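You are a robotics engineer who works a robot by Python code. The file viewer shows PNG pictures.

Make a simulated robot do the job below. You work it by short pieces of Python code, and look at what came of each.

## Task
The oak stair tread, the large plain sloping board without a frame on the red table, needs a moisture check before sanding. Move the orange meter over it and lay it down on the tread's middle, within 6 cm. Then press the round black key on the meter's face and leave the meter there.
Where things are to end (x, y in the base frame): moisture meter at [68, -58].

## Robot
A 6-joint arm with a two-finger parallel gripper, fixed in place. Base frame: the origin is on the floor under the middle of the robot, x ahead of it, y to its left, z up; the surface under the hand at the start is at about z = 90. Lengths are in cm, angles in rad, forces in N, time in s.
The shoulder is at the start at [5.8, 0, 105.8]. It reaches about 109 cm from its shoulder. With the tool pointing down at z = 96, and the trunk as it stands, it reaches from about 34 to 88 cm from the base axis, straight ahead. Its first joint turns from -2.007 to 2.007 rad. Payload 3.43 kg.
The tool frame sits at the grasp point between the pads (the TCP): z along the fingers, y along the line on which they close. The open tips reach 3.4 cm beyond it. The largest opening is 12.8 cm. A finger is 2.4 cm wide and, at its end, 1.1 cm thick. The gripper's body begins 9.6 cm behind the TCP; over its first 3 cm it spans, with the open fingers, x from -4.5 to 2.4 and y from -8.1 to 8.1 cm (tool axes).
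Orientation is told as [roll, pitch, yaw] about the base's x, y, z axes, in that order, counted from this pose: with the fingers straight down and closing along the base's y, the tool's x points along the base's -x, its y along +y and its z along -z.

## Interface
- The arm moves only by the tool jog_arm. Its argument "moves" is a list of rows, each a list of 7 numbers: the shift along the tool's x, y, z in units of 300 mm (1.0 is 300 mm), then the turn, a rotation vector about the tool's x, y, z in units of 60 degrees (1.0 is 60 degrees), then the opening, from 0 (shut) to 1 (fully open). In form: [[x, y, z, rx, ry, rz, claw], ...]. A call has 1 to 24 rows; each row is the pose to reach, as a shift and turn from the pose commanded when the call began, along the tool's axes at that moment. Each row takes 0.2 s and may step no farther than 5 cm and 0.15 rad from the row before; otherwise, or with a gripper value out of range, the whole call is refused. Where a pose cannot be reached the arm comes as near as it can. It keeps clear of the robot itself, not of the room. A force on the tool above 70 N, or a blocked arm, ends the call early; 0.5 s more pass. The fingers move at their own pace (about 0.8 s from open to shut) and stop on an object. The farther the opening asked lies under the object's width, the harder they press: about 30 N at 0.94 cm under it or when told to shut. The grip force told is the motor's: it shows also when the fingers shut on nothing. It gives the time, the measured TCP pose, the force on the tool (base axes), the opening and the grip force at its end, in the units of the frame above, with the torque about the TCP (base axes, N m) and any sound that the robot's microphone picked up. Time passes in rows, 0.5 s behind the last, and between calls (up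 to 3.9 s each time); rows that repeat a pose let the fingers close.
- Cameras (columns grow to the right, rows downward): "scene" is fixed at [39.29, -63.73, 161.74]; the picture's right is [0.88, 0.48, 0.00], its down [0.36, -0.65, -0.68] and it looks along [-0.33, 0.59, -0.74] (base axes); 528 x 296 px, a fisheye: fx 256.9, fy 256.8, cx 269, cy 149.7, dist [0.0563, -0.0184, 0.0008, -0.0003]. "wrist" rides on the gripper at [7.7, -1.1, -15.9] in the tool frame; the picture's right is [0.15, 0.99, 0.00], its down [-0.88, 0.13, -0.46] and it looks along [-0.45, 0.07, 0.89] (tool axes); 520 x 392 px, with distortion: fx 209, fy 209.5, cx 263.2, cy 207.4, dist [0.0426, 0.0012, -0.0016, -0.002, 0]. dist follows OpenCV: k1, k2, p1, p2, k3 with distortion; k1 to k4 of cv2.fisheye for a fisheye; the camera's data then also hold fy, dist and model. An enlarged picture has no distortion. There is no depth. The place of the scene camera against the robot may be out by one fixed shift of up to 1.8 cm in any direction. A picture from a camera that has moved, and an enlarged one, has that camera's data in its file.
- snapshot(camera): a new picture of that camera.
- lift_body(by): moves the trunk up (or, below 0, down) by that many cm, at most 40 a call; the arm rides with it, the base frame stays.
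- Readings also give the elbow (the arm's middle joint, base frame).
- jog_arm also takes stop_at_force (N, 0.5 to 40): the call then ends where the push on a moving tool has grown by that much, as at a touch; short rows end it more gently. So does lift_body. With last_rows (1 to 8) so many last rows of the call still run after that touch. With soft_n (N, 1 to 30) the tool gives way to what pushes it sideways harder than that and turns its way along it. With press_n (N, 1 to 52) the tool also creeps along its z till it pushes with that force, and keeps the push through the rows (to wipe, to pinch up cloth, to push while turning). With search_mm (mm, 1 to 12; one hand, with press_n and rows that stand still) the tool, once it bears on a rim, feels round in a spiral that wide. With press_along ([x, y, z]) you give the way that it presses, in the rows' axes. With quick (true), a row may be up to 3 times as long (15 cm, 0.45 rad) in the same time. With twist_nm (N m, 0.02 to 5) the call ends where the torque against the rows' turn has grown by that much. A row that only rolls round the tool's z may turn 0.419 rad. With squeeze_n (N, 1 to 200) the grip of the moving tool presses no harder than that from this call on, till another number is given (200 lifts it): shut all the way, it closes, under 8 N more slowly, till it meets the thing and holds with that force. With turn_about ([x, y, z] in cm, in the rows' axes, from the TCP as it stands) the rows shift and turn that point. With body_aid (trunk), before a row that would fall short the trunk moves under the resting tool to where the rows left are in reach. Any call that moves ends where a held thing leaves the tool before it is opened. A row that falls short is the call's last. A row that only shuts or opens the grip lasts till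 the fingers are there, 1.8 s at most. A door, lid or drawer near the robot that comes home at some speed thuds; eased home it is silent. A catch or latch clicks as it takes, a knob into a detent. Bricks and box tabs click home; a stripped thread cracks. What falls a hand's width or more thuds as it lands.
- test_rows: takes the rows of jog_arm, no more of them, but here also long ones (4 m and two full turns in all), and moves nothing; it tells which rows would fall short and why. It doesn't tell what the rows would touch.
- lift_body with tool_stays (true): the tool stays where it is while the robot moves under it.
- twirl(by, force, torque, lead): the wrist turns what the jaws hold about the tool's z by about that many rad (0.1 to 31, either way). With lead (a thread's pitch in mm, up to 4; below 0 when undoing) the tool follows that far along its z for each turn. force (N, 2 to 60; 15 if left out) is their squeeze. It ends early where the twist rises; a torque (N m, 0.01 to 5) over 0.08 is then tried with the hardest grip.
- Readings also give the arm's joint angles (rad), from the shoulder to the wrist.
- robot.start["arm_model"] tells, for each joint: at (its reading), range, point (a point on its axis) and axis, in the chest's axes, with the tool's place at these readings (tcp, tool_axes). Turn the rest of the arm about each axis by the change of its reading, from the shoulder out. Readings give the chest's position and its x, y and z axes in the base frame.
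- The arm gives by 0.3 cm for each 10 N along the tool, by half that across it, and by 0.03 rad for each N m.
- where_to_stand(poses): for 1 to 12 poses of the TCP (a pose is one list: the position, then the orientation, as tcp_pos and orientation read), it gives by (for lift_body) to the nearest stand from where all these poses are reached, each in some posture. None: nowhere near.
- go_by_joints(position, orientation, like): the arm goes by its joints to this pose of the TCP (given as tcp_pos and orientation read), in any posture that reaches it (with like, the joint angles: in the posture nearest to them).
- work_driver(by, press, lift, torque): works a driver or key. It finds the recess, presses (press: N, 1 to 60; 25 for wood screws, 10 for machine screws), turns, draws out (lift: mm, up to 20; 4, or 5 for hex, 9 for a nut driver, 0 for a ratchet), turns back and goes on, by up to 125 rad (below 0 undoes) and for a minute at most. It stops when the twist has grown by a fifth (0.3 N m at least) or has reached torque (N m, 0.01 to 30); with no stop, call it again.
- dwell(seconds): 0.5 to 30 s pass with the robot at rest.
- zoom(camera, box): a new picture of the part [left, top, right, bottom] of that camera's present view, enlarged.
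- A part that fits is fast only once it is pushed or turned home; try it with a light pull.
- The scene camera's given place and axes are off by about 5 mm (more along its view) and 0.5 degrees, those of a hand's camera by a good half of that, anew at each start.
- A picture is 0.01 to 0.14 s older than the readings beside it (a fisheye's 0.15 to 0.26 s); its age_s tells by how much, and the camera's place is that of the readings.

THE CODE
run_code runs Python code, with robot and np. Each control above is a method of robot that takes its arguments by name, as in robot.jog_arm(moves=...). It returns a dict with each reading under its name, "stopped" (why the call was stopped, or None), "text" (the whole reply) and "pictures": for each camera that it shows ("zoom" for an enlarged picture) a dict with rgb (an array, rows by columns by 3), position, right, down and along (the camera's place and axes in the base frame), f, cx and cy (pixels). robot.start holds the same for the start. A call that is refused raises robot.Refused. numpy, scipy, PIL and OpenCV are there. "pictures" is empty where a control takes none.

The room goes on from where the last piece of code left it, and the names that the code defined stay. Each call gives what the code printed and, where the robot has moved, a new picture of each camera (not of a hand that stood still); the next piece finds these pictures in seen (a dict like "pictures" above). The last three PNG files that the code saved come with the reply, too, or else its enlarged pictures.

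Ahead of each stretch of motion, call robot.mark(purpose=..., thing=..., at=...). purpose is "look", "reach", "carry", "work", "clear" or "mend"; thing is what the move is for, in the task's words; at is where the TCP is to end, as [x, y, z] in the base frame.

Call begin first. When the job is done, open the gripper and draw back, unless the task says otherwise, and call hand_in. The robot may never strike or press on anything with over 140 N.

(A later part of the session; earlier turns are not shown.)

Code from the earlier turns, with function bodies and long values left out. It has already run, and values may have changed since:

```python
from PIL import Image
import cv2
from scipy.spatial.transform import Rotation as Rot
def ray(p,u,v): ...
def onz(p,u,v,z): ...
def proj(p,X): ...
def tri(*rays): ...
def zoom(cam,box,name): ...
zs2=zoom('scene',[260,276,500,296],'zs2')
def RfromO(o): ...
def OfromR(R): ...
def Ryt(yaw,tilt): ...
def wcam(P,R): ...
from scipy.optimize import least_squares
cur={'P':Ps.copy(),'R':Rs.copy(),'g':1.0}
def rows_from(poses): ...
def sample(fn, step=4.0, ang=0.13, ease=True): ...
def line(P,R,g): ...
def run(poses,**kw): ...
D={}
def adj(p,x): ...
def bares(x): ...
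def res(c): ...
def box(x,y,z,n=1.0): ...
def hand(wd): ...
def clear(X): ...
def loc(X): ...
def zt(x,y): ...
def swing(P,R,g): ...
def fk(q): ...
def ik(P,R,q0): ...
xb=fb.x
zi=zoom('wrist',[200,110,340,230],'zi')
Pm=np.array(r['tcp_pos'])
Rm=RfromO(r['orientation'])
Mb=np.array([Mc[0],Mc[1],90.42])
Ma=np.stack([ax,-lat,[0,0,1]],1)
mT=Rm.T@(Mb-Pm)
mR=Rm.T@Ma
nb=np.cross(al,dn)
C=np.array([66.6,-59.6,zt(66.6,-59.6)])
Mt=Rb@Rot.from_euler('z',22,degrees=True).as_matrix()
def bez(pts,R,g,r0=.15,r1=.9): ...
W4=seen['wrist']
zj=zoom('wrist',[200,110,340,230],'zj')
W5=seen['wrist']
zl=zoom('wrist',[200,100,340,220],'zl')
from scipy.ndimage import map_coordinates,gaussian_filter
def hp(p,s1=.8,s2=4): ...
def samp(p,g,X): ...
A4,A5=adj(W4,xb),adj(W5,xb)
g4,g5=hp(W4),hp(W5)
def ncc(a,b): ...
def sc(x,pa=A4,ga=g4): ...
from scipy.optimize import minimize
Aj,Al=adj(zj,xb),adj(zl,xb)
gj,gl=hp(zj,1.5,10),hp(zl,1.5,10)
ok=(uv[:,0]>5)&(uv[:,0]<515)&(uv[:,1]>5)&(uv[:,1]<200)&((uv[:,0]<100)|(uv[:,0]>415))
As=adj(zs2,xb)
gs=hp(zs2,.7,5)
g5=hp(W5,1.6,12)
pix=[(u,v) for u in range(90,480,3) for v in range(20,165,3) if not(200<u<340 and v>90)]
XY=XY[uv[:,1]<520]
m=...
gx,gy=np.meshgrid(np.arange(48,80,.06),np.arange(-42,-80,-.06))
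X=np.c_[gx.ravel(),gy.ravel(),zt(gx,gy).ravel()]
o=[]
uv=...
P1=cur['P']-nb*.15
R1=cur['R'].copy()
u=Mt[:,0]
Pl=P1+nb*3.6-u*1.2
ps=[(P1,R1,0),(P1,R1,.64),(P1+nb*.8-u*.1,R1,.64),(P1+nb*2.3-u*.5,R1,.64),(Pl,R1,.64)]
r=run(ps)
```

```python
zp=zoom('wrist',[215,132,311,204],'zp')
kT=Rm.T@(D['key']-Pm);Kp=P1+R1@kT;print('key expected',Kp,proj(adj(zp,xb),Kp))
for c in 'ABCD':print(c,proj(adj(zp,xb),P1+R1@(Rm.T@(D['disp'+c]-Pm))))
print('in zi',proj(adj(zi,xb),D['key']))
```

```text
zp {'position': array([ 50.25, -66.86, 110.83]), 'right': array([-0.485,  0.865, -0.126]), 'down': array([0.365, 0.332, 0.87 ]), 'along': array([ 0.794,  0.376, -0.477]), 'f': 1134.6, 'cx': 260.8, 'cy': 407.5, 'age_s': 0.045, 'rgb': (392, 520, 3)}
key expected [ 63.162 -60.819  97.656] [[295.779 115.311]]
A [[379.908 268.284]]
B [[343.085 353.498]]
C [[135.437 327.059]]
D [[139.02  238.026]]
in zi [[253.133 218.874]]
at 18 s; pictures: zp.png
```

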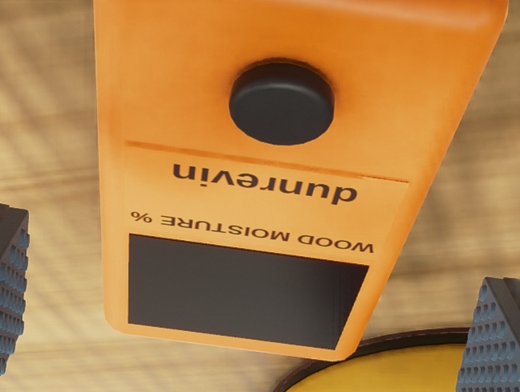

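```python
Ap=adj(zp,xb)
mod=np.array([Ma.T@(D[k]-Mb) for k in ['dispA','dispB','dispC','dispD','key']]);img=np.array([(369.5,265),(335,350),(127.5,324),(129,233.5),(280,110)])
M1=R1@mR;C1=P1+R1@mT
f=least_squares(lambda x:np.r_[(proj(Ap,C1+x[:3]+mod@(Rot.from_rotvec(x[3:]).as_matrix()@M1).T)-img).ravel(),x[:3]/.3,x[3:]/.02],np.zeros(6));print(f.x,np.abs(f.fun).max())
C2=C1+f.x[:3];M2=Rot.from_rotvec(f.x[3:]).as_matrix()@M1;K=C2+M2@mod[4];n2=M2[:,2];print('centre',C2,'key',K,'n',n2)
edge=np.array([1.15,0,3.35]);bias=np.array(r['tcp_pos'])-cur['P'];print(bias)
Pk=K-R1@edge-bias
Pa=Pk+n2*.7
robot.mark(purpose='reach',thing="round black key on the meter's face",at=Pa.round(1).tolist())
P0=cur['P'].copy();print(P0,Pa,(P0-Pk)@n2)
ps=[(P0+(Pa-P0)*t+n2*h,R1,0) for t,h in[(.12,.1),(.35,.25),(.62,.3),(.85,.25),(.97,.1),(1,0)]]
r=run(ps)
zq=zoom('wrist',[205,125,325,215],'zq')
```

```text
[ 0.106 -0.199 -0.068  0.006  0.002  0.006] 0.6648054498991025
centre [ 66.853 -59.738  94.254] key [ 63.282 -61.058  97.587] n [0.071 0.073 0.995]
[-0.029 -0.096 -0.013]
[ 64.479 -60.314 102.203] [ 62.433 -61.129 101.707] 1.398192730281924
time: 19.4
tcp_pos: [62.47, -61.04, 101.54]
orientation: [-0.052, -0.595, 0.416]
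force: [0.1, -0.9, -0.1]
torque: [-0.02, 0.0, 0.04]
grip_width: 0.03
gripper_force: 15.1
joint angles: [0.99, 0.951, 0.0, 0.826, 0.611, 1.257, -1.553]
elbow: [26.2, -30.46, 126.8]
joints allow a turn about the tool's z of: [4.538, -1.396]
trunk travel left (down, up): [-57.3, 21.7]
chest position: [5.83, 0.03, 105.86]
chest axes: [[1.0, 0.0, -0.0001], [0.0, 1.0, 0.0002], [0.0001, -0.0002, 1.0]]
zq {'position': array([ 48.41, -67.55, 110.42]), 'right': array([-0.486,  0.865, -0.126]), 'down': array([0.372, 0.335, 0.866]), 'along': array([ 0.791,  0.374, -0.484]), 'f': 908.3, 'cx': 251.8, 'cy': 356.2, 'age_s': 0.022, 'rgb': (392, 520, 3)}
at 19 s; pictures: scene, wrist, zq.png
```

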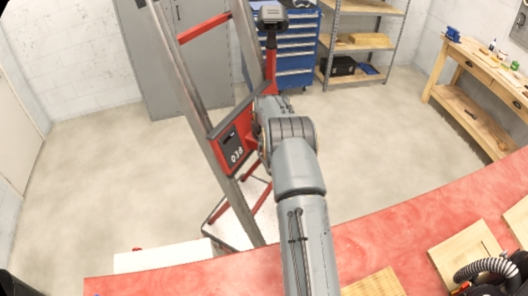

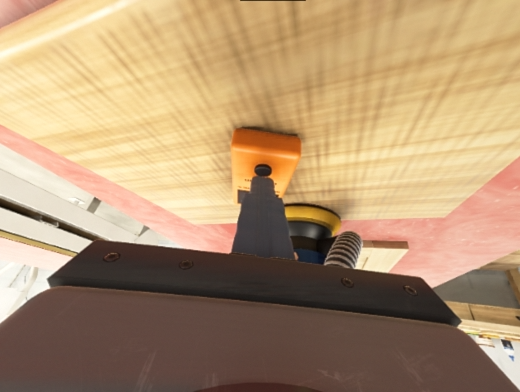

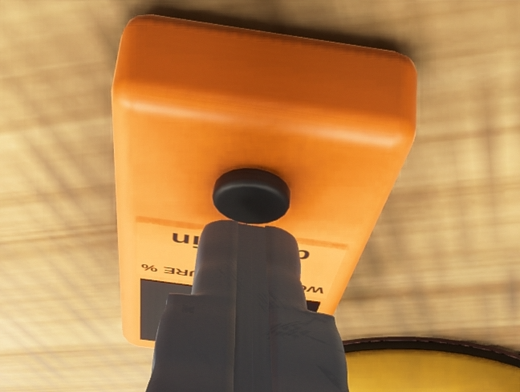

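```python
robot.mark(purpose='work',thing="round black key on the meter's face",at=(Pk-n2*.3).round(1).tolist())
ps=[(Pa-n2*d,R1,0) for d in np.arange(.2,1.75,.15)];Pe=ps[-1][0]
ps+=[(Pe,R1,0),(Pe+n2*1.0,R1,0),(Pe+n2*3.2-u*.5,R1,0),(Pe+n2*5.5-u*1.5,R1,0)]
r=run(ps,stop_at_force=8,last_rows=4)
zr=zoom('wrist',[205,85,335,195],'zr')
```

```text
time: 23.0
tcp_pos: [61.32, -61.42, 106.21]
orientation: [-0.052, -0.595, 0.416]
force: [-0.3, 0.0, 0.2]
torque: [0.02, 0.02, -0.01]
grip_width: 0.03
gripper_force: 15.2
joint angles: [1.004, 0.922, 0.0, 0.766, 0.597, 1.335, -1.511]
elbow: [25.19, -30.26, 128.01]
joints allow a turn about the tool's z of: [4.538, -1.396]
a touch in row 10; it went on from row 12
trunk travel left (down, up): [-57.3, 21.7]
chest position: [5.83, 0.04, 105.86]
chest axes: [[1.0, 0.0, 0.0], [0.0, 1.0, 0.0001], [0.0, -0.0001, 1.0]]
heard: click
zr {'position': array([ 47.17, -67.92, 115.18]), 'right': array([-0.485,  0.865, -0.126]), 'down': array([0.373, 0.335, 0.865]), 'along': array([ 0.791,  0.373, -0.486]), 'f': 759.2, 'cx': 234.9, 'cy': 436.0, 'age_s': 0.043, 'rgb': (392, 520, 3)}
at 23 s; pictures: scene, wrist, zr.png
```

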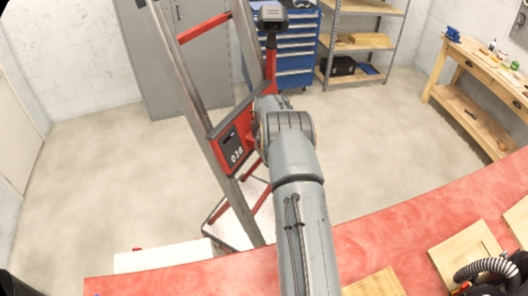

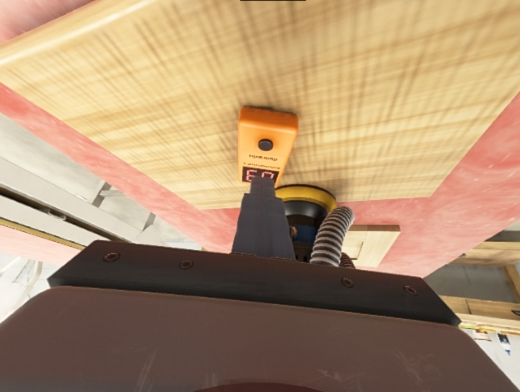

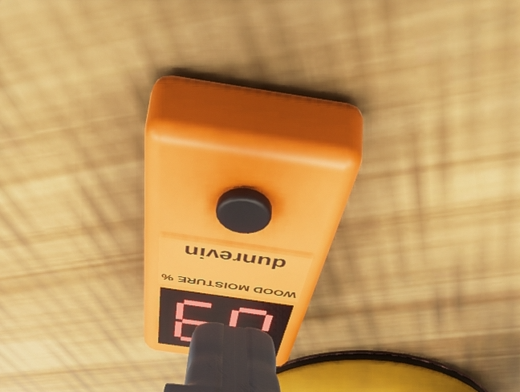

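```python
cur.update(P=np.array(r['tcp_pos']),R=RfromO(r['orientation']),g=0)
Pf=np.array([44,-58,113.])
ps=sample(bez([cur['P']+[-7,-2,4],Pf],cur['R'],1.0,.15,.8),step=3.5)
print([clear(p[0]+hand(p[2]*12.8)@p[1].T) for p in ps])
t=robot.test_rows(moves=rows_from(ps))['text'];print(t)
if 'every row' in t:
    robot.mark(purpose='clear',thing='orange moisture meter',at=Pf.tolist())
    r=run(ps)
    c=proj(wcam(cur['P'],cur['R']),C2+n2*2)[0]
    zt1=zoom('wrist',[int(c[0]-50),int(c[1]-40),int(c[0]+50),int(c[1]+40)],'zt1')
    zt2=zoom('scene',[60,270,528,296],'zt2')
    print(proj(adj(zt1,xb),K),proj(adj(zt2,xb),K))
```

```text
[np.float64(7.6), np.float64(8.1), np.float64(8.6), np.float64(10.4), np.float64(12.9), np.float64(15.5), np.float64(17.2), np.float64(17.6)]
every row is in reach
time: 25.1
tcp_pos: [43.98, -58.04, 113.06]
orientation: [-0.051, -0.604, 0.426]
force: [0.1, 0.0, 0.6]
torque: [0.02, 0.02, -0.02]
grip_width: 12.77
gripper_force: 0.1
joint angles: [1.197, 0.552, 0.0, 1.25, 0.621, 1.358, -1.749]
elbow: [14.93, -23.66, 139.48]
joints allow a turn about the tool's z of: [4.712, -1.222]
trunk travel left (down, up): [-57.3, 21.7]
chest position: [5.83, 0.03, 105.86]
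chest axes: [[1.0, 0.0, 0.0], [0.0, 1.0, 0.0002], [0.0, -0.0002, 1.0]]
zt1 {'position': array([ 29.86, -64.63, 121.93]), 'right': array([-0.489,  0.863, -0.126]), 'down': array([0.364, 0.333, 0.87 ]), 'along': array([ 0.792,  0.38 , -0.477]), 'f': 1032.0, 'cx': 504.6, 'cy': 354.2, 'age_s': 0.018, 'rgb': (392, 520, 3)}
zt2 {'position': array([ 39.29, -63.73, 161.74]), 'right': array([0.876, 0.483, 0.   ]), 'down': array([ 0.356, -0.645, -0.676]), 'along': array([-0.326,  0.592, -0.737]), 'f': 180.6, 'cx': 210.2, 'cy': 140.6, 'age_s': 0.218, 'rgb': (528, 528, 3)}
[[237.307 145.551]] [[306.294 361.144]]
at 25 s; pictures: scene, wrist, zt1.png, zt2.png
```

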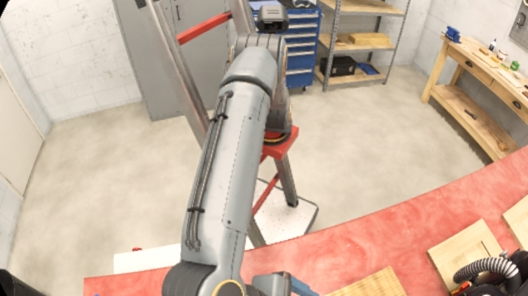

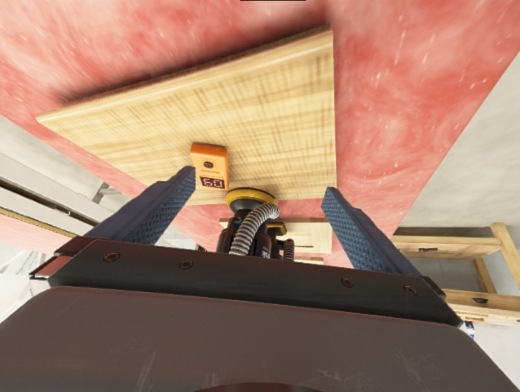

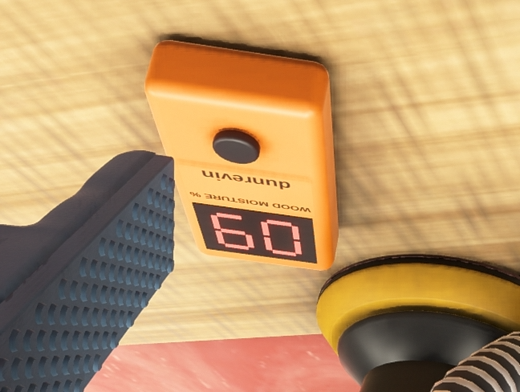

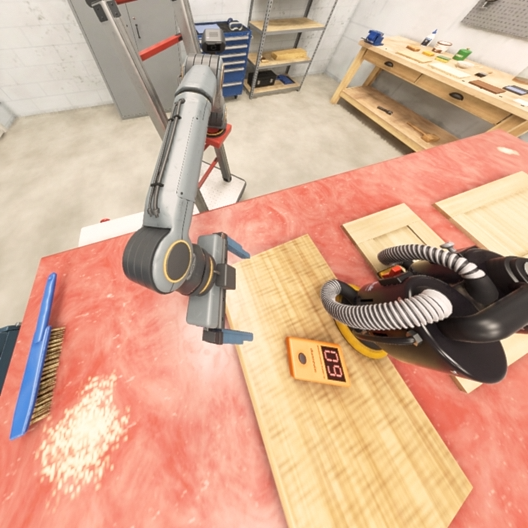

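Request:
hand_in()

```text
Handed in.
```

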